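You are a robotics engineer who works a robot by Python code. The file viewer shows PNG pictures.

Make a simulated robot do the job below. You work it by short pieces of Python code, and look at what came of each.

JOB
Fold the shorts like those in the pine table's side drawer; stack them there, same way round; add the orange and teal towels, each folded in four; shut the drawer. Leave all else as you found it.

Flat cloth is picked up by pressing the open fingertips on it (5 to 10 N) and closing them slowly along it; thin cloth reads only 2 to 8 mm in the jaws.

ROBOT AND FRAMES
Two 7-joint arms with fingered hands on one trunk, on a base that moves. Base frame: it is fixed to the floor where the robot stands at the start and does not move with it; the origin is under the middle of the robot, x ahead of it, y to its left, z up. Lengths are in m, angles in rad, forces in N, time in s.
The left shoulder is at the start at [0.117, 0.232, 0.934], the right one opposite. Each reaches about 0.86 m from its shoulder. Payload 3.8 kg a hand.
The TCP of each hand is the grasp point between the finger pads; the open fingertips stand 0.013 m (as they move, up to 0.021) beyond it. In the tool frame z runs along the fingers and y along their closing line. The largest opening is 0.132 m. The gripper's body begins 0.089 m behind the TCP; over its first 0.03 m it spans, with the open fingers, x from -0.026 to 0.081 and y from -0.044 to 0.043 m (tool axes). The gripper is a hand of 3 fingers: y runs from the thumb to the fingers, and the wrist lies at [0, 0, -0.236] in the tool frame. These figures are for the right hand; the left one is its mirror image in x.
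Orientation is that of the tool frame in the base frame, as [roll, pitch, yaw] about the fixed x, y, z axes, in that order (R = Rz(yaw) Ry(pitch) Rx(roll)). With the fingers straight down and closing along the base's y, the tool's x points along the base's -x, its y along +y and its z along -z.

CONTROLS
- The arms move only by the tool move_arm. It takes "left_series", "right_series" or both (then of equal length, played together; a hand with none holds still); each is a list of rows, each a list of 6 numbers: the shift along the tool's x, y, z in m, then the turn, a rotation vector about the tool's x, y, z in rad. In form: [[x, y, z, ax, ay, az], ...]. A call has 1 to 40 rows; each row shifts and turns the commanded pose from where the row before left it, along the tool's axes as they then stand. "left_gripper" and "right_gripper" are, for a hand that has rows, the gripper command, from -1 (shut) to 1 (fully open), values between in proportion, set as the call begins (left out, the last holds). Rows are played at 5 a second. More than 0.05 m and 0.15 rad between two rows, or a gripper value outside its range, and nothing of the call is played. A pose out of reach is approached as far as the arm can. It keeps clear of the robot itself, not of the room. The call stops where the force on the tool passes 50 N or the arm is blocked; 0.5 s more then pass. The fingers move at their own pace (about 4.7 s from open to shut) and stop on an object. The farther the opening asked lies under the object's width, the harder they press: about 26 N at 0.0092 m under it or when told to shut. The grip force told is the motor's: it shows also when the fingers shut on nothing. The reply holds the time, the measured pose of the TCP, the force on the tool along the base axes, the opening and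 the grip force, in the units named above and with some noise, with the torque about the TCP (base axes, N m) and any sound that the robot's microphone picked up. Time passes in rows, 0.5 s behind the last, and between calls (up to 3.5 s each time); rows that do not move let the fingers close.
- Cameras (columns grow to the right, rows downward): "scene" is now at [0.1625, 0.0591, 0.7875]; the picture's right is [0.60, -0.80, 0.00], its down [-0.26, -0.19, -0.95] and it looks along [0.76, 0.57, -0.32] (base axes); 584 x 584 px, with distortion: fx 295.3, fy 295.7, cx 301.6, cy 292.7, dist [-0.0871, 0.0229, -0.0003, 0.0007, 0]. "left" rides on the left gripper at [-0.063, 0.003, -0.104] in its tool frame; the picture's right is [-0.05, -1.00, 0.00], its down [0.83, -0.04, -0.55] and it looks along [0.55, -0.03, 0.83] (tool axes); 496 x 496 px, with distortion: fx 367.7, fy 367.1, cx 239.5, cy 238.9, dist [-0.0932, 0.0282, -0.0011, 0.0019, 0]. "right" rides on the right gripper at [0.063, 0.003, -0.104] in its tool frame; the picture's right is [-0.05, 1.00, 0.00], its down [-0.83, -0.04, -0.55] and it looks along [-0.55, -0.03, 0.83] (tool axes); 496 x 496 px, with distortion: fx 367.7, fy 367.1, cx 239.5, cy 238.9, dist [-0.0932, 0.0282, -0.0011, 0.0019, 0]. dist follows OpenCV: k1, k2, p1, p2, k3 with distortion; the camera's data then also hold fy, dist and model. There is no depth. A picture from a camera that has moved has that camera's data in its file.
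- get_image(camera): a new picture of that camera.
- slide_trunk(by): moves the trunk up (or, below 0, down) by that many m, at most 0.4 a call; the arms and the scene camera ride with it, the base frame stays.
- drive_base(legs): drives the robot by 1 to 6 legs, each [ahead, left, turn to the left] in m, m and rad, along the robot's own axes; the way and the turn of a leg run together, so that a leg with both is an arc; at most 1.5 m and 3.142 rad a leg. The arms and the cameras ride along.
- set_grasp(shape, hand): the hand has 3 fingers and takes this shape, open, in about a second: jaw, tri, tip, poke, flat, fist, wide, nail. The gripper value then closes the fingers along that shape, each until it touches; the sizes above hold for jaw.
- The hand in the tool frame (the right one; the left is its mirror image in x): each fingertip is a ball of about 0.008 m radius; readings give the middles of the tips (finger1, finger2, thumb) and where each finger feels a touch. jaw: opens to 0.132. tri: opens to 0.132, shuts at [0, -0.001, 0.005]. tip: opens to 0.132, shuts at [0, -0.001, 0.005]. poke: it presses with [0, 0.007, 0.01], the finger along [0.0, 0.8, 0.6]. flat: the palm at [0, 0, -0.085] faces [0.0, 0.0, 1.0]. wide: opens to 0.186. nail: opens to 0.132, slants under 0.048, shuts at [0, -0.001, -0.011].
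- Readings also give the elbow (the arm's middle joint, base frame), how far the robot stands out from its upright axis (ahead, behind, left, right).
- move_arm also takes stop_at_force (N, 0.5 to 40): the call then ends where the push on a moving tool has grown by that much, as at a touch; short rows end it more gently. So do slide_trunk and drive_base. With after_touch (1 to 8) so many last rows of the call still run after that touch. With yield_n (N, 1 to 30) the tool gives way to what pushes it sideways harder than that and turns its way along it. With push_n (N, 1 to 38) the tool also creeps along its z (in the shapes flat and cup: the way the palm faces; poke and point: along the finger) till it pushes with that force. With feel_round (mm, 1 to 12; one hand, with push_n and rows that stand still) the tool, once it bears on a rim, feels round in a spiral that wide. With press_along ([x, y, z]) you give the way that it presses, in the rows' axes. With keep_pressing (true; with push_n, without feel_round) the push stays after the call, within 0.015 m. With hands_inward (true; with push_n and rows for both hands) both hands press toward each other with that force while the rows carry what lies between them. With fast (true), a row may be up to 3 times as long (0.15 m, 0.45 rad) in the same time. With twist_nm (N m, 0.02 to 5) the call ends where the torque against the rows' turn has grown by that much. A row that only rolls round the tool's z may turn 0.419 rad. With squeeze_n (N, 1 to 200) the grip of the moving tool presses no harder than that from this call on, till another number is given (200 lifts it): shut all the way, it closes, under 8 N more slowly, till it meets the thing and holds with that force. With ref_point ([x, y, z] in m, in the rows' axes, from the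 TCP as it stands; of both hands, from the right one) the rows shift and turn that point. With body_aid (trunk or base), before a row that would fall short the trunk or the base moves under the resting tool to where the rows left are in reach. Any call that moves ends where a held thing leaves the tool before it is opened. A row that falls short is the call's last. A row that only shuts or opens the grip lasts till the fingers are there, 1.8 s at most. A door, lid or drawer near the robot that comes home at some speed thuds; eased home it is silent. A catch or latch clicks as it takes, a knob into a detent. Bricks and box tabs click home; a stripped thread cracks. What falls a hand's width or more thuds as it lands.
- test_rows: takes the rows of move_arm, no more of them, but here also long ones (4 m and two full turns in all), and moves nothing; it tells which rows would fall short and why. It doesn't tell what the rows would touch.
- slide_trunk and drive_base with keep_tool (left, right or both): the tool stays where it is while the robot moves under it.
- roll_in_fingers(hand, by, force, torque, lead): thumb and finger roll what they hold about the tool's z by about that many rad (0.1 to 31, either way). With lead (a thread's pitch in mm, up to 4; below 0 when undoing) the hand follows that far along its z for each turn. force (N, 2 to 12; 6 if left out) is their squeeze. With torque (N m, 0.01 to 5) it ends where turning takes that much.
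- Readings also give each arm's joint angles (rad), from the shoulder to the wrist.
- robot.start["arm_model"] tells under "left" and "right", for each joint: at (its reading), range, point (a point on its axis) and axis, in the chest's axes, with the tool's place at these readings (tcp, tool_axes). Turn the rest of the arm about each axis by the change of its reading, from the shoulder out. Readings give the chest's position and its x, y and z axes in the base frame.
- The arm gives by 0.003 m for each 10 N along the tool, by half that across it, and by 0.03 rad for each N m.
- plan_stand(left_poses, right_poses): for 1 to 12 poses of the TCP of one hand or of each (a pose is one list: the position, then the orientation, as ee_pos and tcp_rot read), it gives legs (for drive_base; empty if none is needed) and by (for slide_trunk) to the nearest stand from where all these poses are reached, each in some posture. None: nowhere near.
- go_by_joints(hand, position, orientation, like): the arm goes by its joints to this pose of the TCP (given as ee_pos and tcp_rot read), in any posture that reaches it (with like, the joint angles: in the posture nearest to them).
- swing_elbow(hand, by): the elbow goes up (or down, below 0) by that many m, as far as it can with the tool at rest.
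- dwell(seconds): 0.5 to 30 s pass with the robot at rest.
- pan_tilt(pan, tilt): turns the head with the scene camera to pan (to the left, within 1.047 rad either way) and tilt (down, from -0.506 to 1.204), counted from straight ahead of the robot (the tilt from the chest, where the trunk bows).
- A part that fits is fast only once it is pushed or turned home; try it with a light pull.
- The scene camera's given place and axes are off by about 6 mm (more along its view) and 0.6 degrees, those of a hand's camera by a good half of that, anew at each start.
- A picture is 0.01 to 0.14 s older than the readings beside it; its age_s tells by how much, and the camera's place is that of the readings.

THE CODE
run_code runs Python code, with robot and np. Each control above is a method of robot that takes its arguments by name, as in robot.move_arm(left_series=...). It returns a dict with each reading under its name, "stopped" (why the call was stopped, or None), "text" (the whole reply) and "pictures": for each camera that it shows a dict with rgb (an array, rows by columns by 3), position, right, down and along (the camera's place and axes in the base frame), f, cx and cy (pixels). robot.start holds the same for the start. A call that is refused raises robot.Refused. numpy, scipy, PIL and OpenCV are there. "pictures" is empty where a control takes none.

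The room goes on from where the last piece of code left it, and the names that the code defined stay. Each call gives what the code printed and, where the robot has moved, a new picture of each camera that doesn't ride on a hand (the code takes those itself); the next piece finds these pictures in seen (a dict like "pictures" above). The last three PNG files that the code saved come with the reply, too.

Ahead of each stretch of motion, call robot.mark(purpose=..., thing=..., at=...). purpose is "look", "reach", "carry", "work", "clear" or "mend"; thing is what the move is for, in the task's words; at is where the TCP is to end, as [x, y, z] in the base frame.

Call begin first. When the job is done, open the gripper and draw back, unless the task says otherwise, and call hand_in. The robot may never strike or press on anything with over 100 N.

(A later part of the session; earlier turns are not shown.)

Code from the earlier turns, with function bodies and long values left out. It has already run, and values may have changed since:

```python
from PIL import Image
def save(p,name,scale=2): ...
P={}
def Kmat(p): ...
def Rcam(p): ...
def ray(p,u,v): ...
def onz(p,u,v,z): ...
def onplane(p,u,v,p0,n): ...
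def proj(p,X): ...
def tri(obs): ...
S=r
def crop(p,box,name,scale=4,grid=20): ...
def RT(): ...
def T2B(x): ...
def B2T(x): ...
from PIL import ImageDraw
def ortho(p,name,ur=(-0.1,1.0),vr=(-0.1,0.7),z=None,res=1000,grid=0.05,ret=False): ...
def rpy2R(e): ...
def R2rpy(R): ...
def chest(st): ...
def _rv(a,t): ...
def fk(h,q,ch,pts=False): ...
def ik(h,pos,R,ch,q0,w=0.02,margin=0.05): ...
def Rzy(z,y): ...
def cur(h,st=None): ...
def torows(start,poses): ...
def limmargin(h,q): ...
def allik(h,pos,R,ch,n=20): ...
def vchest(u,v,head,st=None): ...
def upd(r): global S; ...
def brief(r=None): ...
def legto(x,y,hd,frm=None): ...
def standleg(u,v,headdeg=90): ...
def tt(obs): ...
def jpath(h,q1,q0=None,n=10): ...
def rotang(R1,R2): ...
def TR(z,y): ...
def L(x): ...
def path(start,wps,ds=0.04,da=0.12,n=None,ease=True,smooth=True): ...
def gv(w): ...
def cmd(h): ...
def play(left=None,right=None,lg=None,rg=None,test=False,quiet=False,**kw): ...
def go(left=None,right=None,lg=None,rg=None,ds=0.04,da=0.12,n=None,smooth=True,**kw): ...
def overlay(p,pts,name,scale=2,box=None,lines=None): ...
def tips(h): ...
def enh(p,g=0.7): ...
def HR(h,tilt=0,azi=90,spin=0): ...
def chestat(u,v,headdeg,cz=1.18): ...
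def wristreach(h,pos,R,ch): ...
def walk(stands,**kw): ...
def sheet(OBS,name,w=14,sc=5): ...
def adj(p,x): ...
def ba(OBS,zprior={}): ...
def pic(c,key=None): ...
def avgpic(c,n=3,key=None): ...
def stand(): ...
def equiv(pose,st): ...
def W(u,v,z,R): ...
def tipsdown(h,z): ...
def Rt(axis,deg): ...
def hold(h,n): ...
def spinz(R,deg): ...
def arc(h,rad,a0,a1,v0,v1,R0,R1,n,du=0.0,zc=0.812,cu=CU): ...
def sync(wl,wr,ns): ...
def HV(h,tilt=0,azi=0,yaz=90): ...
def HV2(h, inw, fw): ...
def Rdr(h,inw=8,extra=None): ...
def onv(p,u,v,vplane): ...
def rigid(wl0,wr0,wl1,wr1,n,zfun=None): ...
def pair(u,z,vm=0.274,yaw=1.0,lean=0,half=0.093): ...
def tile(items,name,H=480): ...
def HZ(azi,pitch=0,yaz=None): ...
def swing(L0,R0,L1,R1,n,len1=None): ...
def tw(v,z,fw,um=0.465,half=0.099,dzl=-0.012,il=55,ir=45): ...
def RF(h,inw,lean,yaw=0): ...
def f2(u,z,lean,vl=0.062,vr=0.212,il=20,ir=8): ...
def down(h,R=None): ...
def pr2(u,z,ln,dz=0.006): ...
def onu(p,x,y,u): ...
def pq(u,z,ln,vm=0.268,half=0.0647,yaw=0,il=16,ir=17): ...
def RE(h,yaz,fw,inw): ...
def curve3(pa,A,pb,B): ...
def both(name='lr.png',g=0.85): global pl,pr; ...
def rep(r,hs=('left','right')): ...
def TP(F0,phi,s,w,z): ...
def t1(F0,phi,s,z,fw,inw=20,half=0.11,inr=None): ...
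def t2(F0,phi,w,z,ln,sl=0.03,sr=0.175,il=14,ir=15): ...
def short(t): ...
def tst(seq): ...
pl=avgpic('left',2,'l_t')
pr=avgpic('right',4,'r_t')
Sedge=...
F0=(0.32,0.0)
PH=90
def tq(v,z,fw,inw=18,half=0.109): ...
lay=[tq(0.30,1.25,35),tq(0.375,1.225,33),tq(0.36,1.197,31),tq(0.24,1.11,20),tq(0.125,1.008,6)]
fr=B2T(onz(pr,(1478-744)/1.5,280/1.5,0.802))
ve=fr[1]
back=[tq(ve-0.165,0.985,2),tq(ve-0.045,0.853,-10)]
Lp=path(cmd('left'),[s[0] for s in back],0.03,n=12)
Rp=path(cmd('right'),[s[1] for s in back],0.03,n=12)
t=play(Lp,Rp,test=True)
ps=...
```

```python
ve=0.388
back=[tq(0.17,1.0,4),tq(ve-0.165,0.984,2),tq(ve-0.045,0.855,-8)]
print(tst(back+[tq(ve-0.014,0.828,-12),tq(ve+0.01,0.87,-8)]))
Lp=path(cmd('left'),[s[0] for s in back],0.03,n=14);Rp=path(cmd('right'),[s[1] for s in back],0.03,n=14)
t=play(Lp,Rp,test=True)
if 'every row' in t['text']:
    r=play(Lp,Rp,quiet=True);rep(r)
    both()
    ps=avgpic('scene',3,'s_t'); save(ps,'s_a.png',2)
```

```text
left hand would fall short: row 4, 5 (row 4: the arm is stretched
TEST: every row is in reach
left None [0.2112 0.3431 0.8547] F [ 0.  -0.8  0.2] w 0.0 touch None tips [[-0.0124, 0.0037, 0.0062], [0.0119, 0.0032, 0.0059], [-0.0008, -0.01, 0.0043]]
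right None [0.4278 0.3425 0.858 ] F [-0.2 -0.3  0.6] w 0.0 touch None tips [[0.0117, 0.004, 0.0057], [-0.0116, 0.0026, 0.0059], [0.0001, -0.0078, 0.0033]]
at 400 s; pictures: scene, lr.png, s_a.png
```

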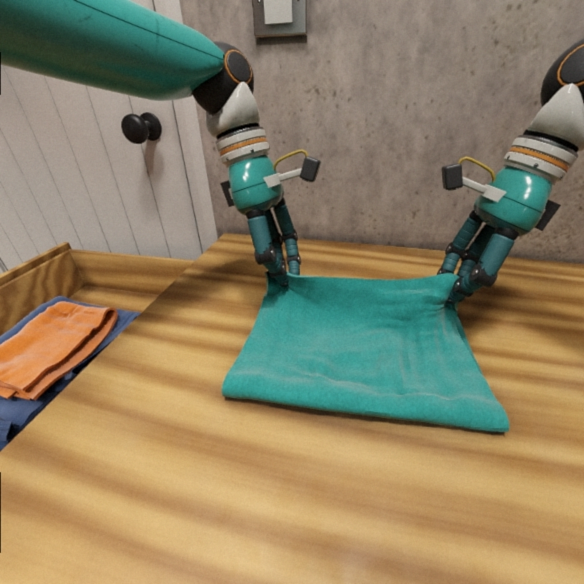

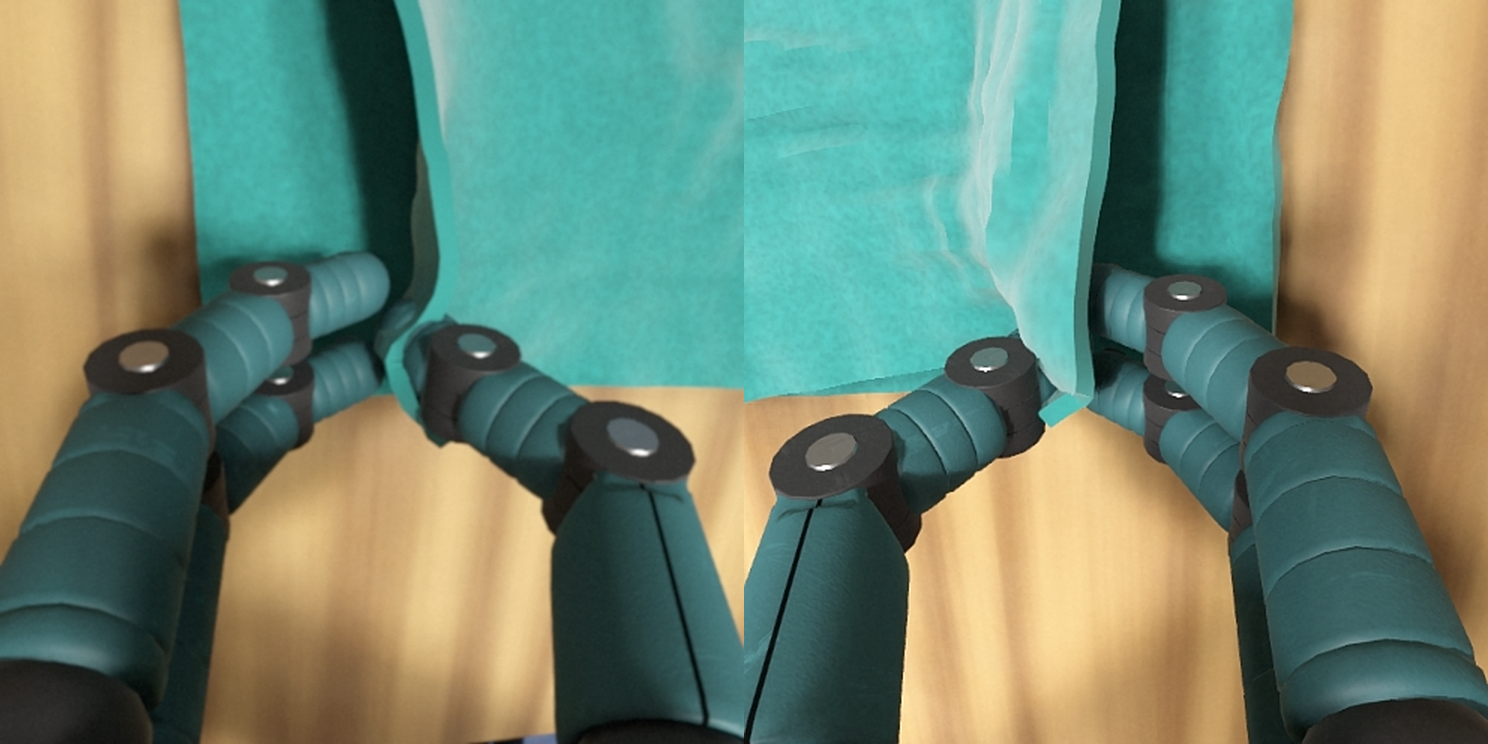

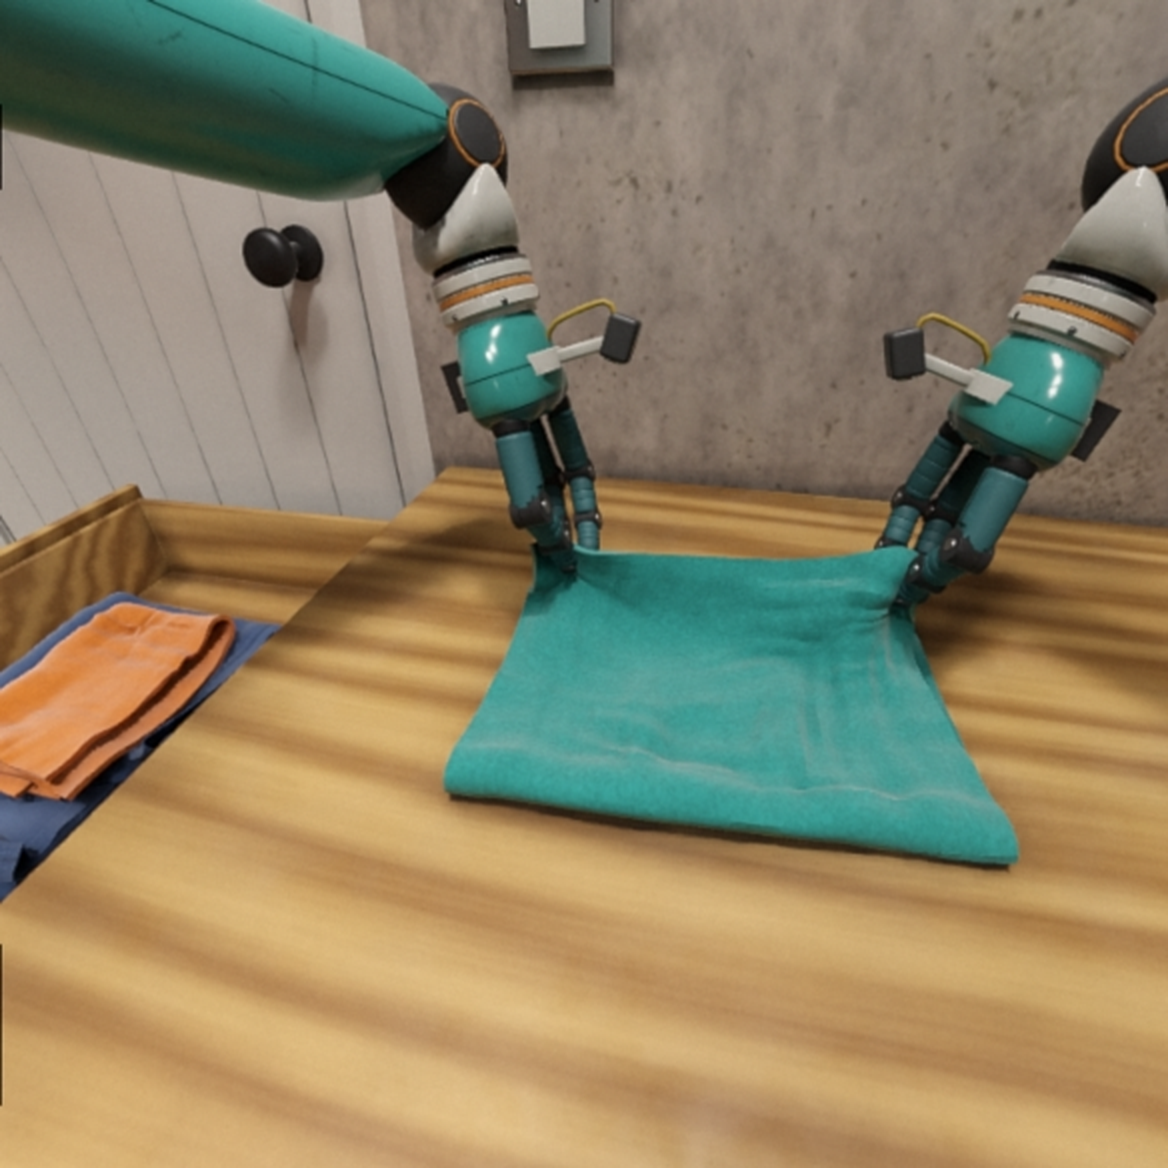

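```python
print('far edge L',[np.round(B2T(onz(pl,x/1.5,y/1.5,0.802)),4) for x,y in[(182,10),(192,150),(200,290)]],'side',[np.round(B2T(onz(pl,x/1.5,y/1.5,0.802)),4) for x,y in[(380,394),(600,386),(740,388)]])
print('far edge R',[np.round(B2T(onz(pr,(x-744)/1.5,y/1.5,0.802)),4) for x,y in[(1293,10),(1278,150),(1276,320)]],'side',[np.round(B2T(onz(pr,(x-744)/1.5,y/1.5,0.802)),4) for x,y in[(920,391),(750,400)]])
print('fold',B2T(onz(ps,445/2,780/2,0.81)),B2T(onz(ps,1018/2,848/2,0.81)))
print('held edge',tt([(ps,912/2,552/2),(pr,(1085-744)/1.5,398/1.5)]),tt([(ps,532/2,546/2),(pl,440/1.5,445/1.5)]))
for fw in(-8,-4,0): print(fw,tst([tq(0.374,0.828,fw),tq(0.395,0.85,fw+3)]))
```

```text
far edge L [array([0.2932, 0.3909, 0.802 ]), array([0.2563, 0.3885, 0.802 ]), array([0.2158, 0.3869, 0.802 ])] side [array([0.1823, 0.3294, 0.802 ]), array([0.1848, 0.2492, 0.802 ]), array([0.1835, 0.1883, 0.802 ])]
far edge R [array([0.3471, 0.394 , 0.802 ]), array([0.3836, 0.3906, 0.802 ]), array([0.433 , 0.3915, 0.802 ])] side [array([0.4568, 0.2718, 0.802 ]), array([0.4614, 0.1989, 0.802 ])]
fold [0.1851 0.1786 0.81  ] [0.463 0.19  0.81 ]
held edge (array([0.4308, 0.346 , 0.8745]), [0.0015, 0.0015]) (array([0.191 , 0.3274, 0.8627]), [0.0003, 0.0003])
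-8 OK
-4 OK
0 OK
at 400 s; pictures: scene
```

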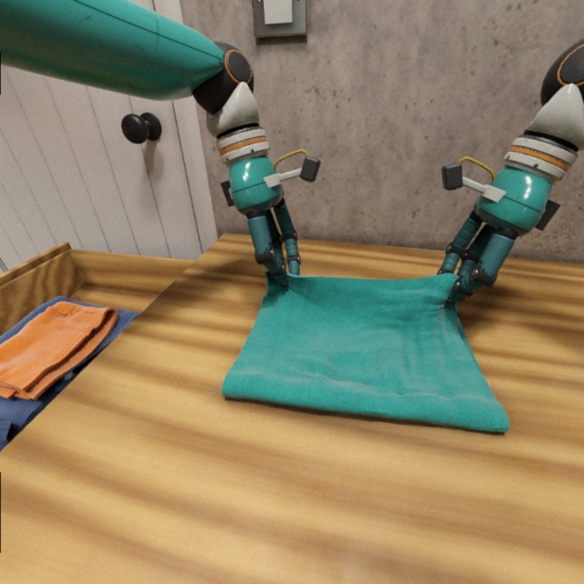

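```python
def tq2(vl,vr,z,fw,dz=0.004): return W(0.209,vl,z,RE('left',90,fw,18)),W(0.428,vr,z+dz,RE('right',90,fw,18))
a=tq2(0.368,0.367,0.829,-8)
Lp,Rp=sync([a[0]],[a[1]],[4])
t=play(Lp,Rp,test=True)
if 'every row' in t['text']:
    r=play(Lp,Rp,quiet=True);rep(r)
    robot.mark(purpose='clear',thing='teal towel',at=list(T2B([0.44,0.40,0.87])))
    a=tq2(0.378,0.377,0.833,-5)
    Lp,Rp=sync([a[0]],[a[1]],[5])
    r=play(Lp,Rp,lg=gv(0.03),rg=gv(0.03),quiet=True);rep(r)
    both()
    ps=avgpic('scene',3,'s_t'); crop(enh(ps,0.85),(200,220,530,450),'s_a.png',4,0)
```

```text
TEST: every row is in reach
left None [0.2098 0.3682 0.8303] F [ 0.3 -0.7  0.3] w 0.0 touch None tips [[-0.0124, 0.0037, 0.0062], [0.0119, 0.0032, 0.0059], [-0.0008, -0.01, 0.0043]]
right None [0.4272 0.3666 0.8336] F [-0.2  0.1  0.4] w 0.0 touch None tips [[0.0117, 0.004, 0.0057], [-0.0116, 0.0026, 0.0059], [0.0001, -0.0078, 0.0033]]
left None [0.2094 0.3783 0.8332] F [ 0.2 -0.6  0. ] w 0.0301 touch None tips [[-0.0115, 0.0231, 0.0051], [0.0124, 0.0231, 0.0048], [-0.0002, -0.0246, 0.0035]]
right None [0.4278 0.3764 0.8364] F [0.  0.1 0.2] w 0.0314 touch None tips [[0.0124, 0.0229, 0.0054], [-0.0121, 0.0236, 0.0051], [-0.0004, -0.0241, 0.0034]]
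at 403 s; pictures: scene, lr.png, s_a.png
```

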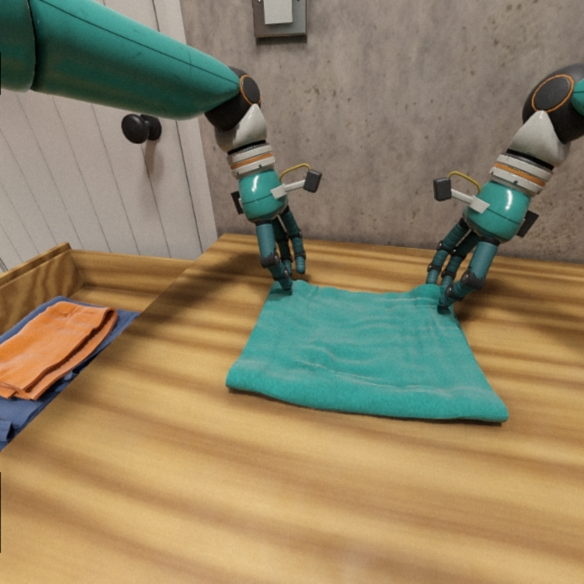

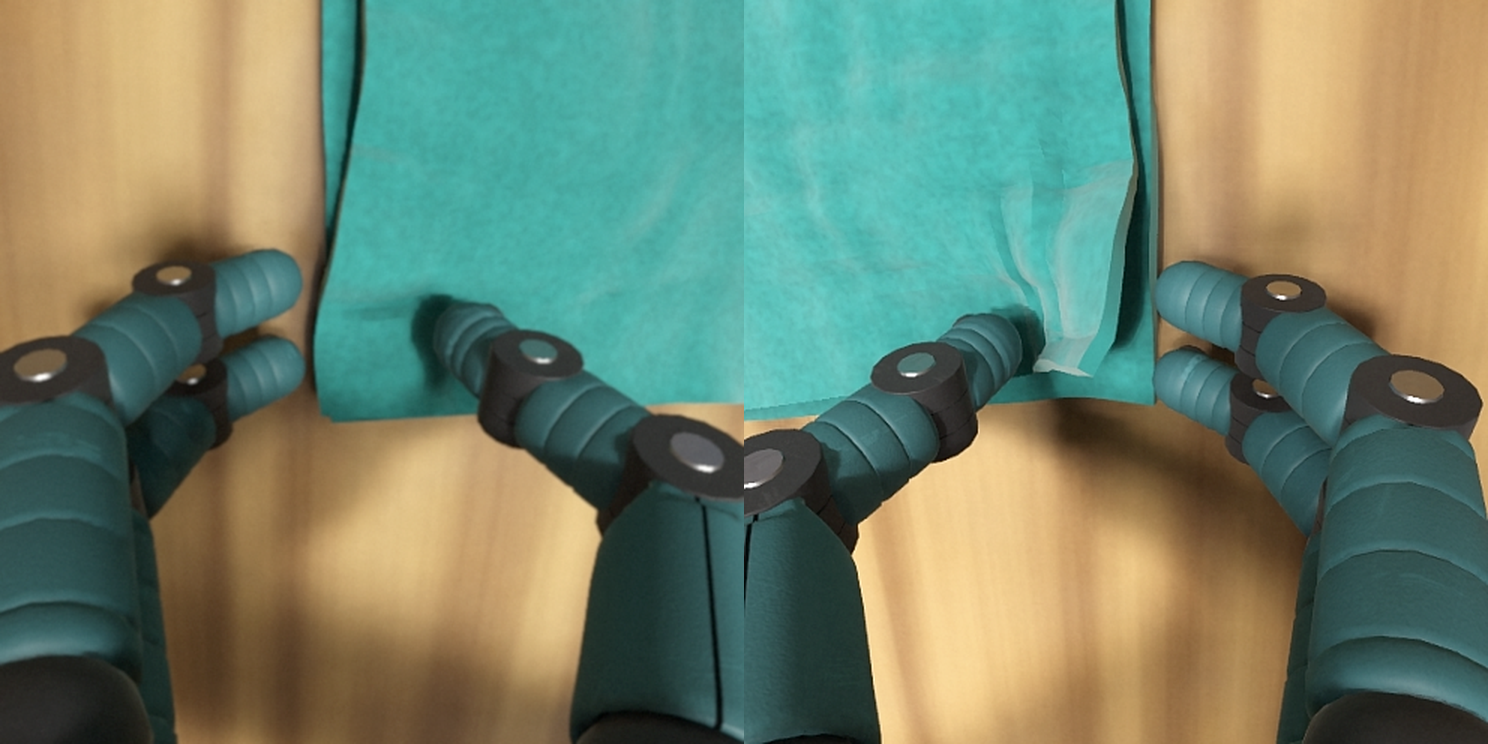

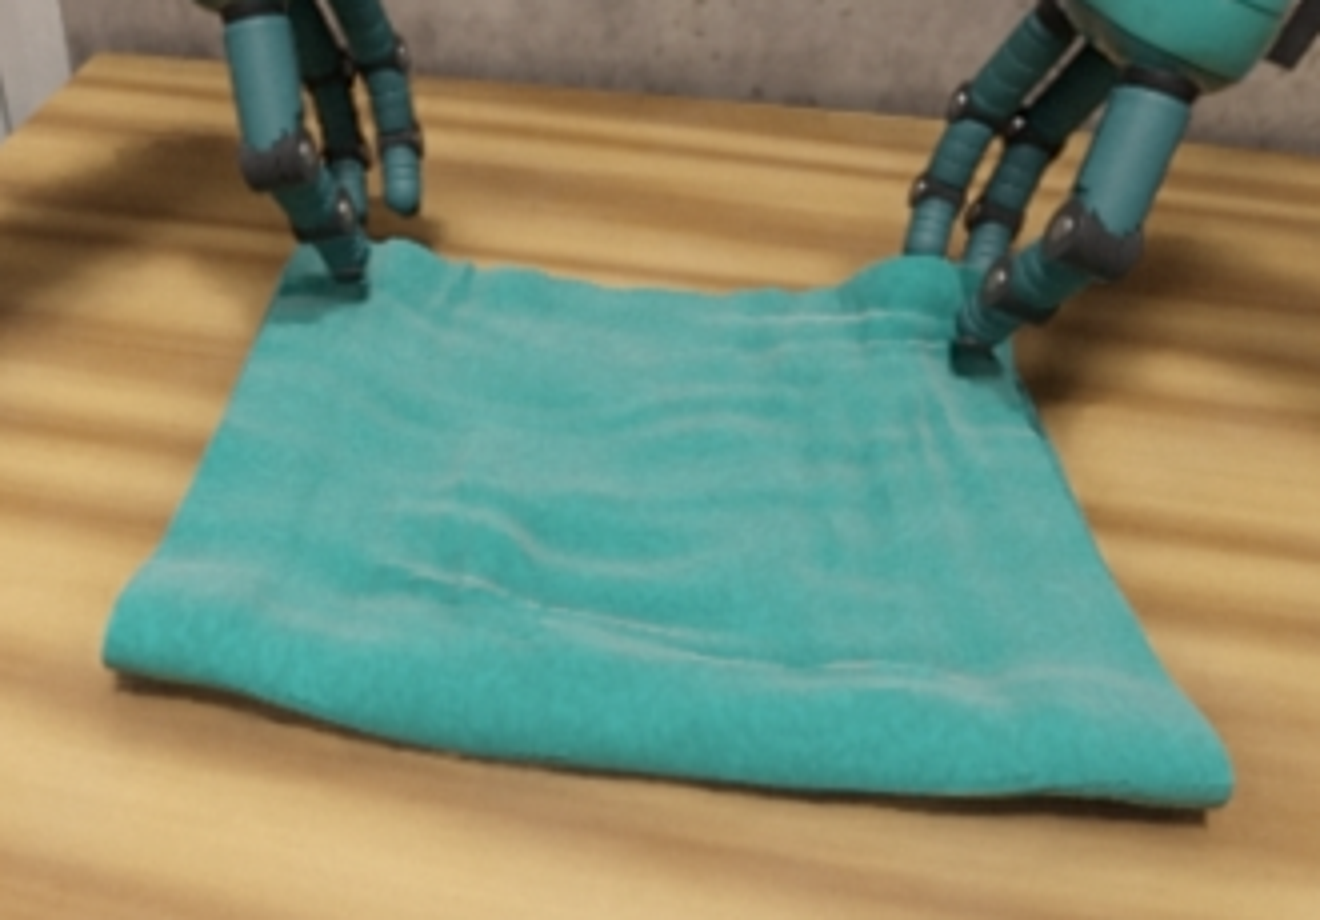

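```python
print('fold',B2T(onz(ps,200+105/4,220+650/4,0.81)),B2T(onz(ps,200+1233/4,220+790/4,0.81)),B2T(onz(ps,200+650/4,220+765/4,0.805)))
print('FL top',tt([(ps,200+303/4,220+245/4),(pl,322/1.5,420/1.5)]),B2T(onz(pl,322/1.5,420/1.5,0.812)),'side',[np.round(B2T(onz(pl,x/1.5,y/1.5,0.81)),4) for x,y in[(470,414),(700,404)]])
print('FR bottom',B2T(onz(pr,(1154-744)/1.5,403/1.5,0.802)))
F2=(0.322,0.19);PH2=90
s2=[t2(F2,PH2,-0.113,0.9,-3),t2(F2,PH2,-0.113,0.815,-3),t2(F2,PH2,-0.01,0.9,8),t2(F2,PH2,0.085,0.84,25),t2(F2,PH2,0.18,0.84,12),t2(F2,PH2,0.02,0.82,-9)]
for st in[(0.36,-0.19,116),(0.38,-0.19,116),(0.36,-0.19,110),(0.40,-0.19,120),(0.34,-0.195,112),(0.33,-0.195,108)]:
    e=[(equiv(a,st),equiv(b,st)) for a,b in s2]
    print(st,np.round([wristreach('right',*e[1][1],chest(S)),wristreach('left',*e[3][0],chest(S)),wristreach('left',*e[4][0],chest(S))],3),tst([tq2(0.38,0.38,0.9,0)]+e))
```

```text
fold [0.1851 0.1883 0.81  ] [0.4646 0.1971 0.81  ] [0.327  0.1848 0.805 ]
FL top (array([0.1842, 0.3871, 0.8123]), [0.0003, 0.0003]) [0.1837 0.3871 0.812 ] side [array([0.185 , 0.3453, 0.81  ]), array([0.1883, 0.2729, 0.81  ])]
FR bottom [0.4517 0.3908 0.802 ]
(0.36, -0.19, 116) [0.628 0.583 0.608] left hand would fall short: row 6 (row 6: joint 2 at its end (1 is at the shoulder) | right hand would fall short: row 3 (row 3: the arm is stretched
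(0.38, -0.19, 116) [0.64  0.571 0.595] left hand would fall short: row 6 (row 6: joint 2 at its end (1 is at the shoulder) | right hand would fall short: row 3 (row 3: the arm is stretched
(0.36, -0.19, 110) [0.652 0.57  0.597] left hand would fall short: row 6 (row 6: joint 2 at its end (1 is at the shoulder) | right hand would fall short: row 2, 3 (row 2: the arm is stretched
(0.4, -0.19, 120) [0.636 0.567 0.59 ] left hand would fall short: row 6 (row 6: joint 2 at its end (1 is at the shoulder) | right hand would fall short: row 3 (row 3: the arm is stretched
(0.34, -0.195, 112) [0.636 0.591 0.618] left hand would fall short: row 5, 6 (row 5: joint 2 at its end (1 is at the shoulder) | right hand would fall short: row 3 (row 3: the arm is stretched
(0.33, -0.195, 108) [0.647 0.589 0.617] left hand would fall short: row 6 (row 6: joint 2 at its end (1 is at the shoulder) | right hand would fall short: row 2, 3 (row 2: the arm is stretched
at 403 s; pictures: scene
```

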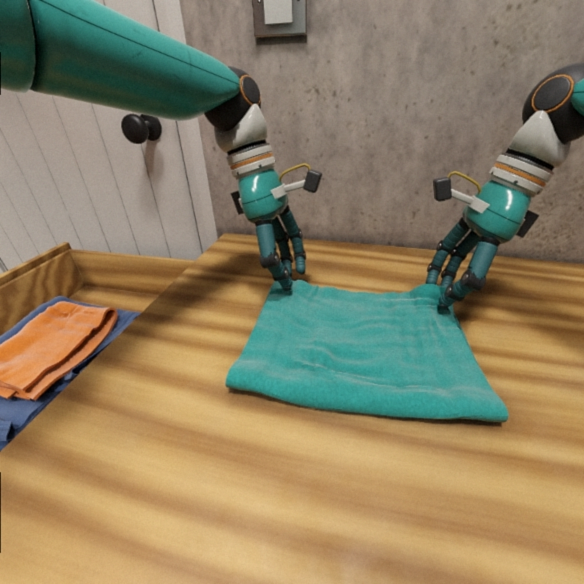

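```python
s2=[t2(F2,PH2,-0.113,0.9,-3,il=19,ir=7),t2(F2,PH2,-0.113,0.815,-3,il=19,ir=7),t2(F2,PH2,-0.01,0.9,8,il=15,ir=16),t2(F2,PH2,0.085,0.84,22,il=12,ir=20),t2(F2,PH2,0.17,0.84,6,il=12,ir=20),t2(F2,PH2,0.02,0.82,-9)]
for st in[(0.40,-0.19,120),(0.42,-0.19,120),(0.42,-0.19,125),(0.40,-0.19,114),(0.44,-0.19,123),(0.38,-0.19,118),(0.42,-0.18,117)]:
    e=[(equiv(a,st),equiv(b,st)) for a,b in s2]
    print(st,np.round([wristreach('right',*e[1][1],chest(S)),wristreach('left',*e[3][0],chest(S)),wristreach('left',*e[4][0],chest(S))],3),tst([tq2(0.38,0.38,0.9,0)]+e))
```

```text
(0.4, -0.19, 120) [0.611 0.566 0.575] OK
(0.42, -0.19, 120) [0.624 0.556 0.564] OK
(0.42, -0.19, 125) [0.604 0.566 0.574] OK
(0.4, -0.19, 114) [0.634 0.553 0.562] right hand would fall short: row 3 (row 3: the arm is stretched
(0.44, -0.19, 123) [0.625 0.552 0.559] right hand would fall short: row 3 (row 3: the arm is stretched
(0.38, -0.19, 118) [0.606 0.573 0.583] OK
(0.42, -0.18, 117) [0.629 0.541 0.549] right hand would fall short: row 3 (row 3: the arm is stretched
at 403 s; pictures: scene
```

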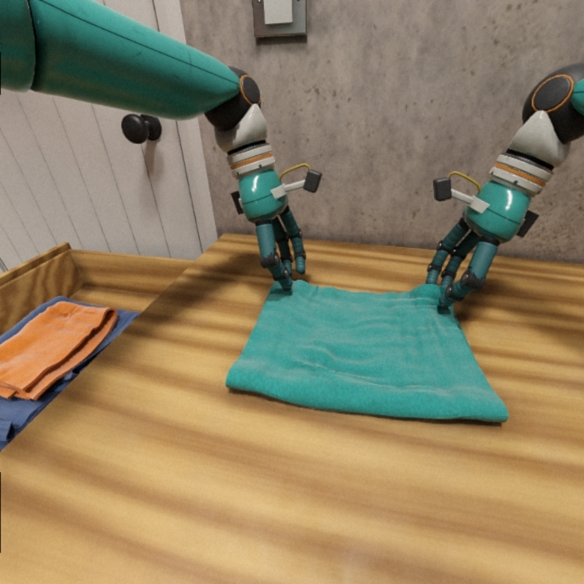

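```python
print({k:S[k] for k in S if 'stand' in k or 'out' in k})
p=P['l_b'];print(B2T(p['position']))
for z in(0.7,0.78,0.86): 
    q=[B2T(onz(p,x/2,y/2,z)) for x,y in[(330,950),(420,895),(530,880),(600,900),(660,960)]]
    print(z,[np.round(a[:2],3) for a in q],[round(float(np.hypot(a[0]-0.558,a[1]+0.29)),3) for a in q])
print([k for k in robot.start.keys()])
```

```text
{'stands out': [0.66, 0.28, 0.32, 0.44], "left joints allow a turn about the tool's z of": [3.316, -2.793], "right joints allow a turn about the tool's z of": [2.269, -3.491]}
[0.6573 0.1385 1.1037]
0.7 [array([ 0.5  , -0.357]), array([ 0.576, -0.305]), array([ 0.657, -0.298]), array([ 0.707, -0.324]), array([ 0.752, -0.393])] [0.089, 0.024, 0.099, 0.153, 0.219]
0.78 [array([ 0.531, -0.259]), array([ 0.592, -0.217]), array([ 0.657, -0.212]), array([ 0.697, -0.232]), array([ 0.733, -0.288])] [0.041, 0.08, 0.126, 0.151, 0.175]
0.86 [array([ 0.563, -0.161]), array([ 0.608, -0.129]), array([ 0.657, -0.125]), array([ 0.687, -0.14 ]), array([ 0.714, -0.182])] [0.129, 0.168, 0.192, 0.198, 0.19]
['stopped', 'text', 'time_s', 'left_ee_pos', 'left_tcp_rot', 'left_wrist_force', 'left_moment', 'left_grip_width', 'left_grip_force', 'left_shape', 'left_fingertips', 'left_joint angles', 'left_elbow', 'right_ee_pos', 'right_tcp_rot', 'right_wrist_force', 'right_moment', 'right_grip_width', 'right_grip_force', 'right_shape', 'right_fingertips', 'right_joint angles', 'right_elbow', 'trunk travel left (down, up)', 'robot x, y, heading', 'stands out', 'chest position', 'chest axes', 'head pan, tilt', 'pictures', 'arm_model']
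at 403 s; pictures: none, as the robot has not moved
```

```python
ST4=(0.395,-0.195,121)
hv=t2(F2,PH2,-0.113,0.885,-3,sl=0.028,sr=0.177,il=19,ir=7)
el,er=equiv(hv[0],ST4),equiv(hv[1],ST4)
up=tq2(0.38,0.379,0.865,-3)
robot.mark(purpose='reach',thing='teal towel: left side for the second fold',at=list(hv[1][0]))
wl=[up[0],el];wr=[up[1],er]
n=max(len(path(cmd('left'),wl,0.04,0.13)),len(path(cmd('right'),wr,0.04,0.13)))
Lp=path(cmd('left'),wl,0.04,0.13,n=n);Rp=path(cmd('right'),wr,0.04,0.13,n=n);print(n,B2T(el[0]),B2T(er[0]))
t=play(Lp,Rp,test=True)
if 'every row' in t['text']:
    r=play(Lp,Rp,lg=gv(0.05),rg=gv(0.05),quiet=True);rep(r)
    both()
    ps=avgpic('scene',3,'s_t'); save(ps,'s_a.png',2)
```

```text
11 [0.3325 0.2585 0.885 ] [0.3952 0.3936 0.888 ]
TEST: every row is in reach
left None [0.3327 0.2585 0.8852] F [-0.1  0.1 -0.3] w 0.0496 touch None tips [[-0.0126, 0.0333, 0.0052], [0.0118, 0.0336, 0.0039], [0.0001, -0.0338, 0.0043]]
right None [0.394  0.3934 0.8875] F [-0.2  0.2  0.2] w 0.0506 touch None tips [[0.0119, 0.033, 0.0047], [-0.0123, 0.0334, 0.0049], [0.0002, -0.0343, 0.0043]]
at 405 s; pictures: scene, lr.png, s_a.png
```

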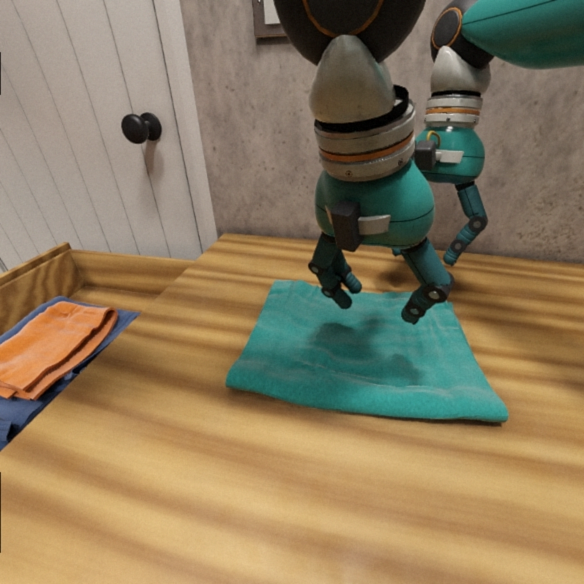

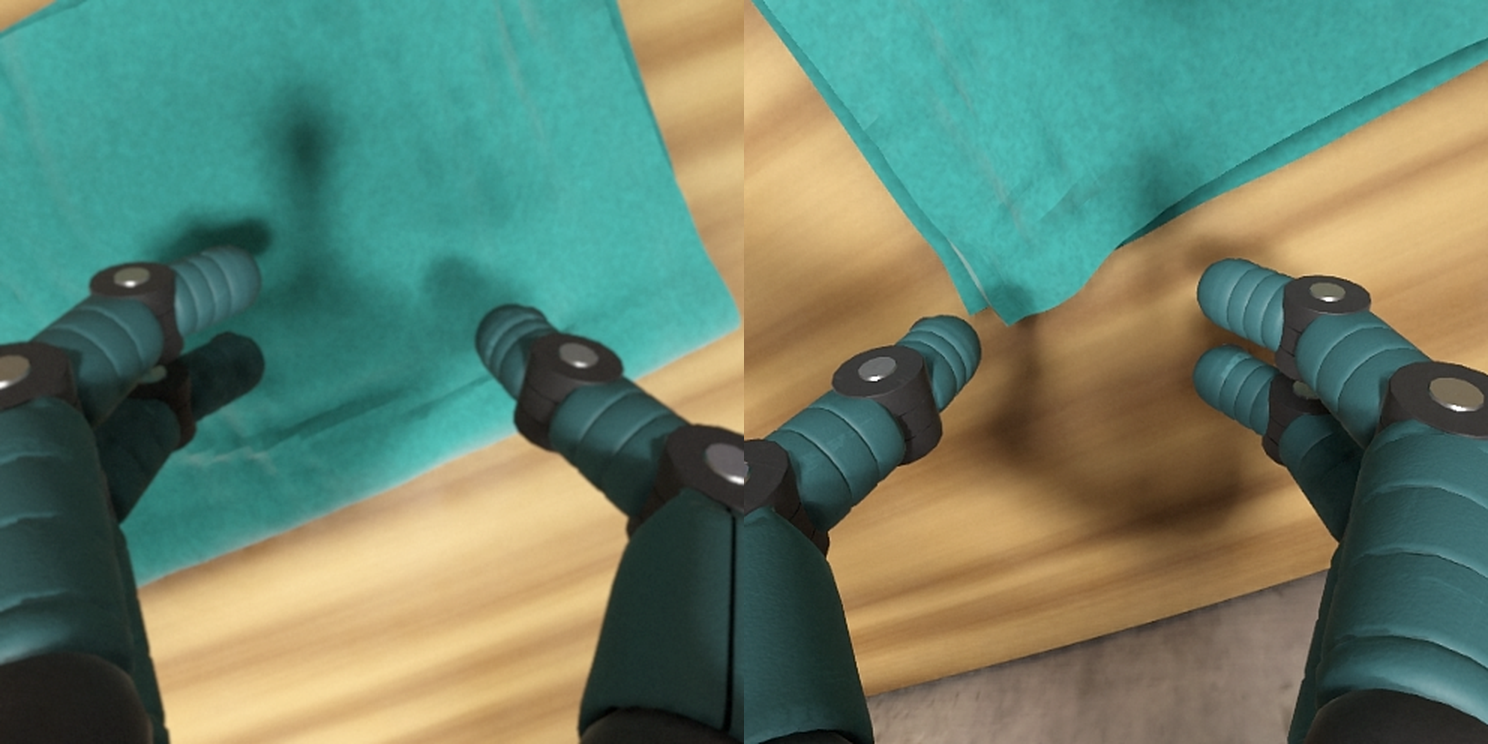

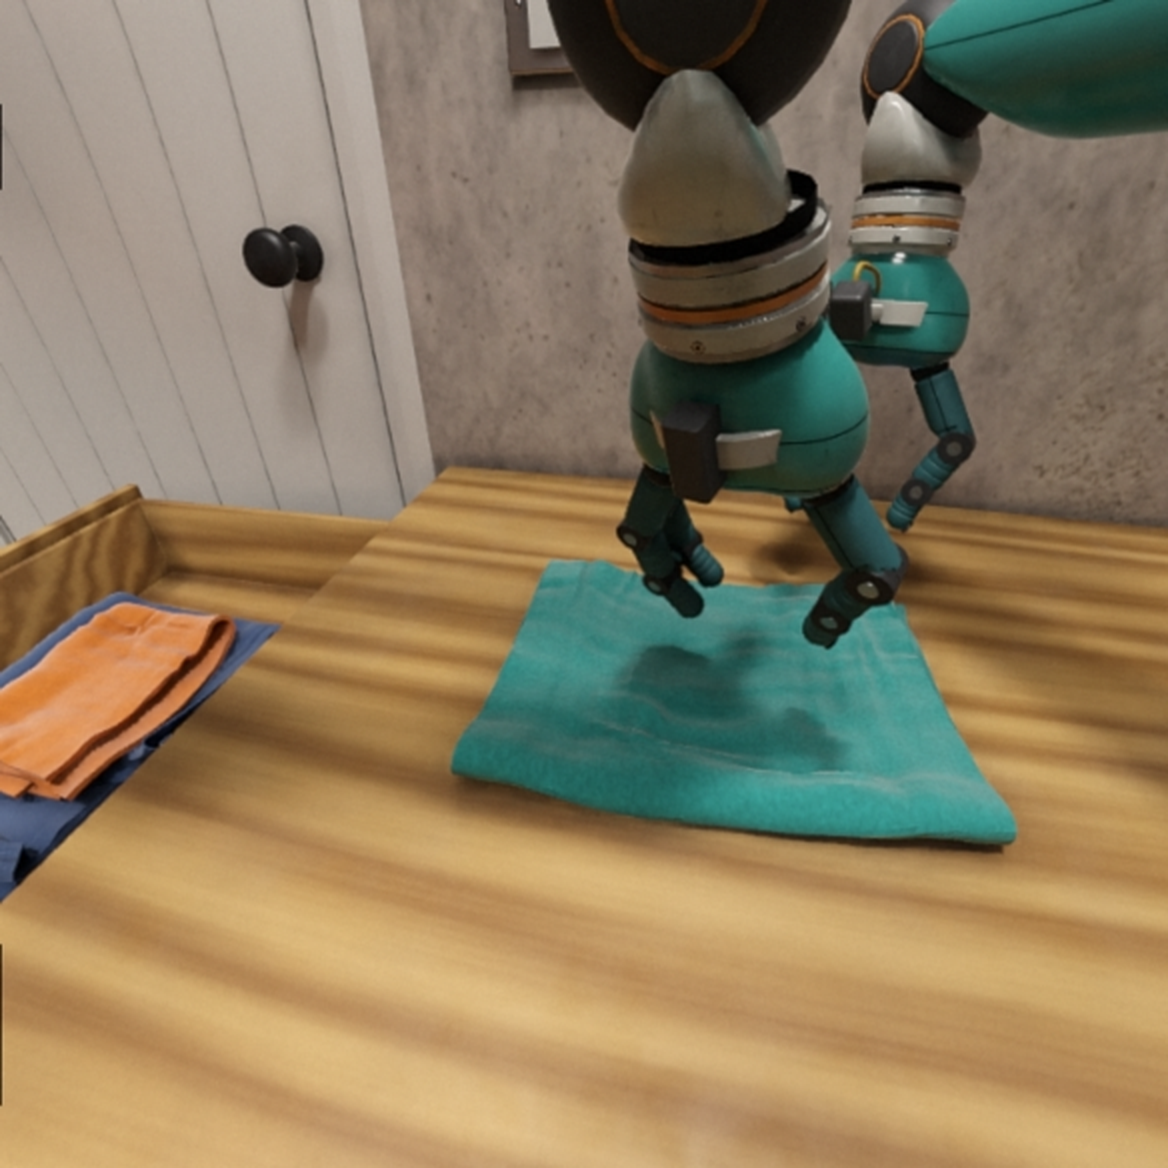

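```python
ks=[k for k in P if k[0] in 'lr' and B2T(P[k]['position'])[2]>0.95]
print(len(ks))
im=Image.new('RGB',(8*200,200*((len(ks)+7)//8)));d=ImageDraw.Draw(im)
for i,k in enumerate(ks):
    im.paste(Image.fromarray(P[k]['rgb']).resize((200,200)),(i%8*200,i//8*200)); d.text((i%8*200+3,i//8*200+3),k,fill='red')
im.save('sheet.png')
print(S['chest position'],B2T(S['chest position']),S['chest axes'],stand())
```

```text
61
[1.0023, 0.0004, 1.1825] [ 0.3308 -0.2101  1.1825] [[-0.4426, 0.8874, -0.1288], [-0.8949, -0.4463, 0.0001], [-0.0574, 0.1153, 0.9917]] (np.float64(0.3271457632384163), np.float64(-0.19442800620063458), np.float64(96.08231975009636))
at 405 s; pictures: sheet.png
```

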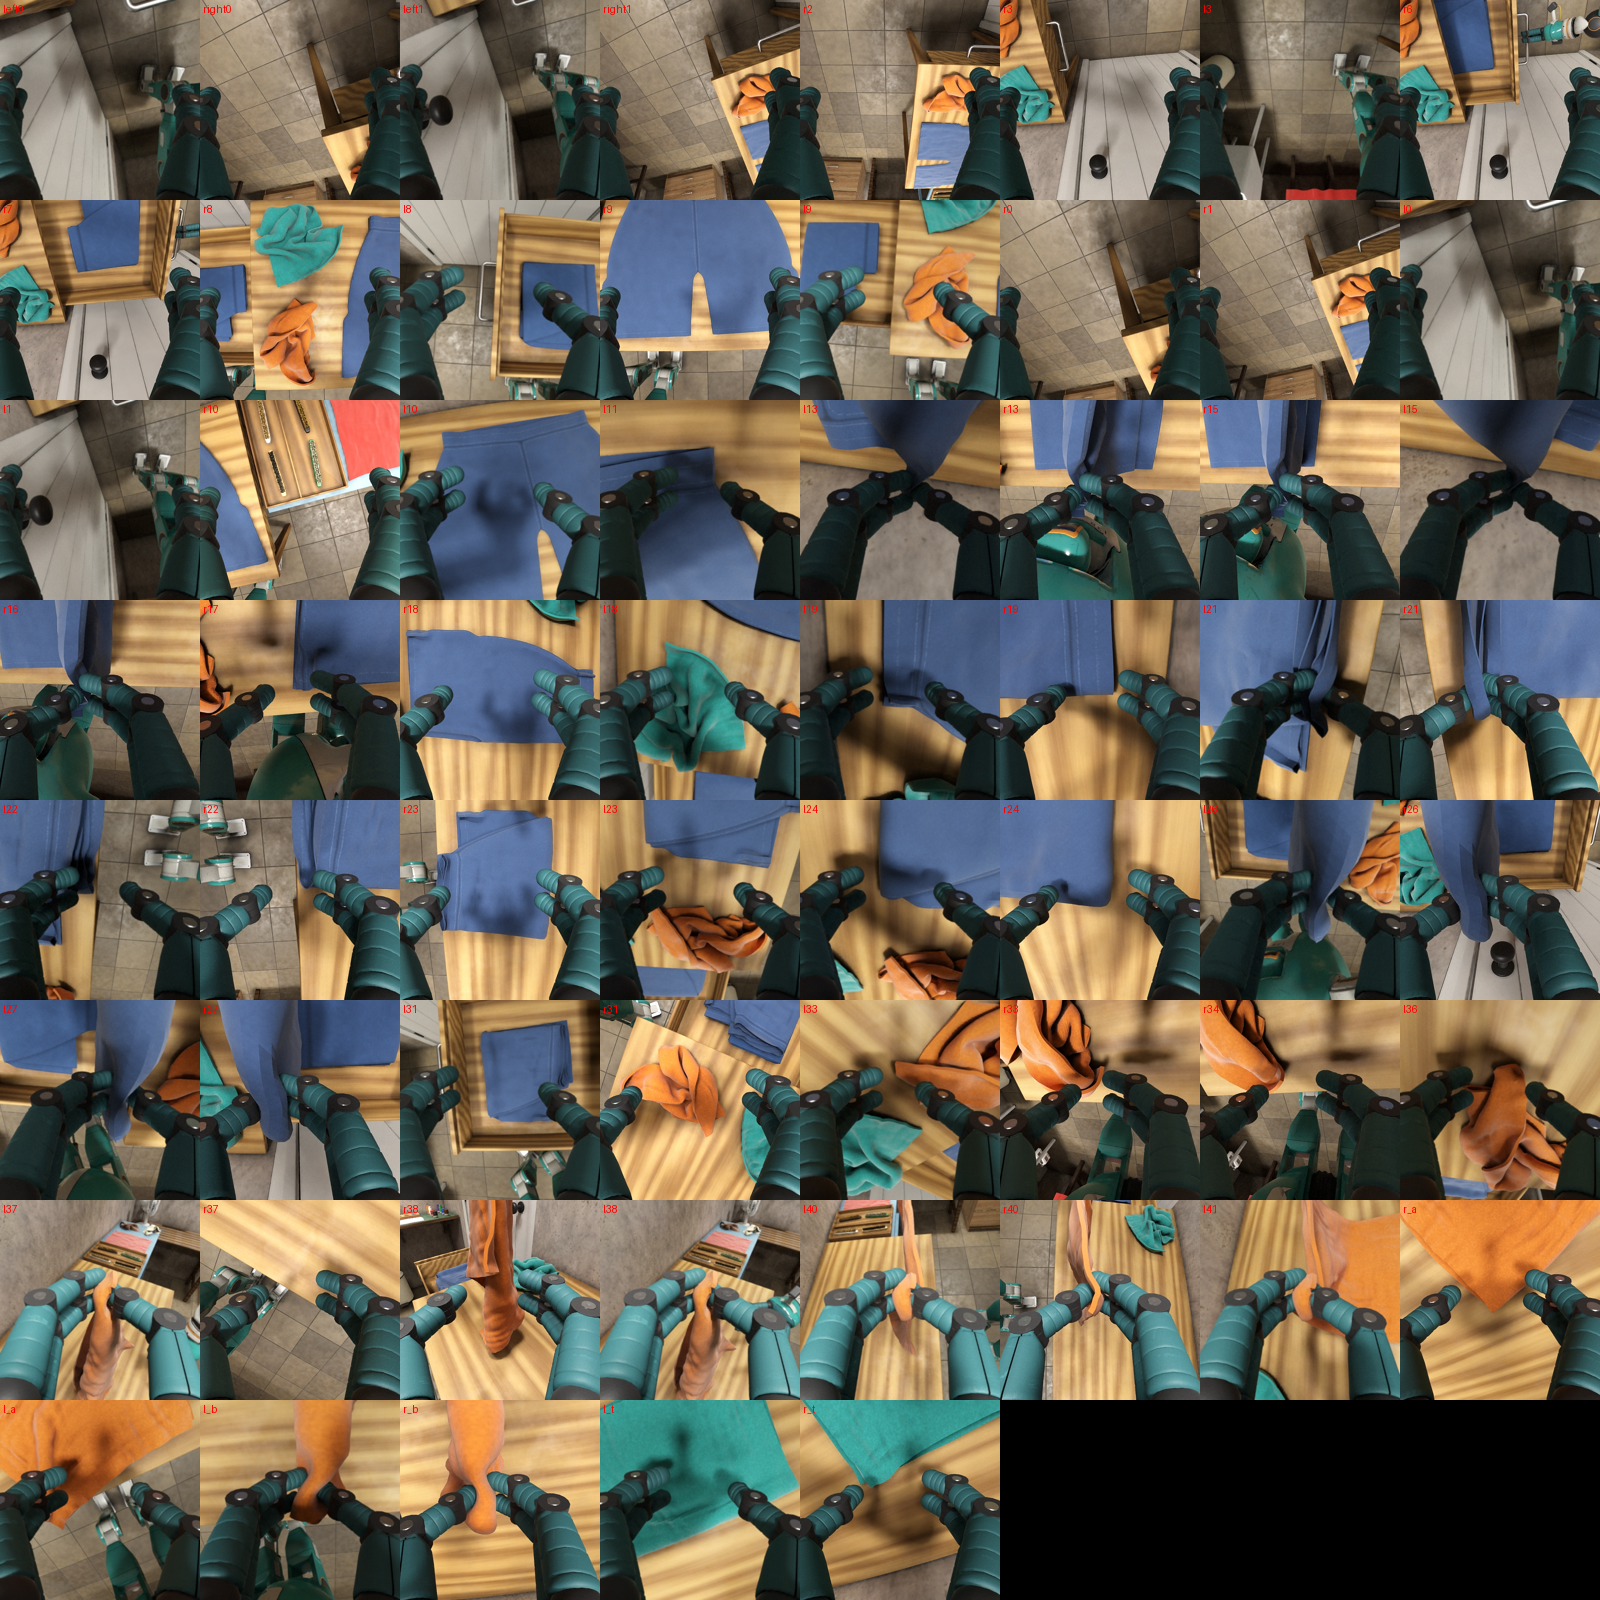

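```python
r=walk([ST4])
both()
ps=avgpic('scene',3,'s_t')
ortho(pl,'o3.png',(0.14,0.32),(0.15,0.42),z=0.806,res=3000,grid=0.025)
ortho(pr,'o2.png',(0.14,0.32),(0.15,0.42),z=0.806,res=3000,grid=0.025)
```

```text
t 406.8 stopped: None
  left T [0.2045 0.216  0.885 ] F [-0.1875  0.0697  0.    ] w 0.0496 gf 0.0 q [1.792, 0.546, -1.74, 1.749, 1.337, -0.906, 2.73]
  right T [0.2008 0.3637 0.8881] F [-0.1875  0.0697  0.3   ] w 0.0506 gf 0.0 q [1.45, 0.459, -1.07, 0.778, 1.408, -1.646, -0.45]
  base T [ 0.3977 -0.1938] head 122.0 chest z 1.1824
   stops so far 1
at 407 s; pictures: scene, lr.png, o3.png, o2.png
```

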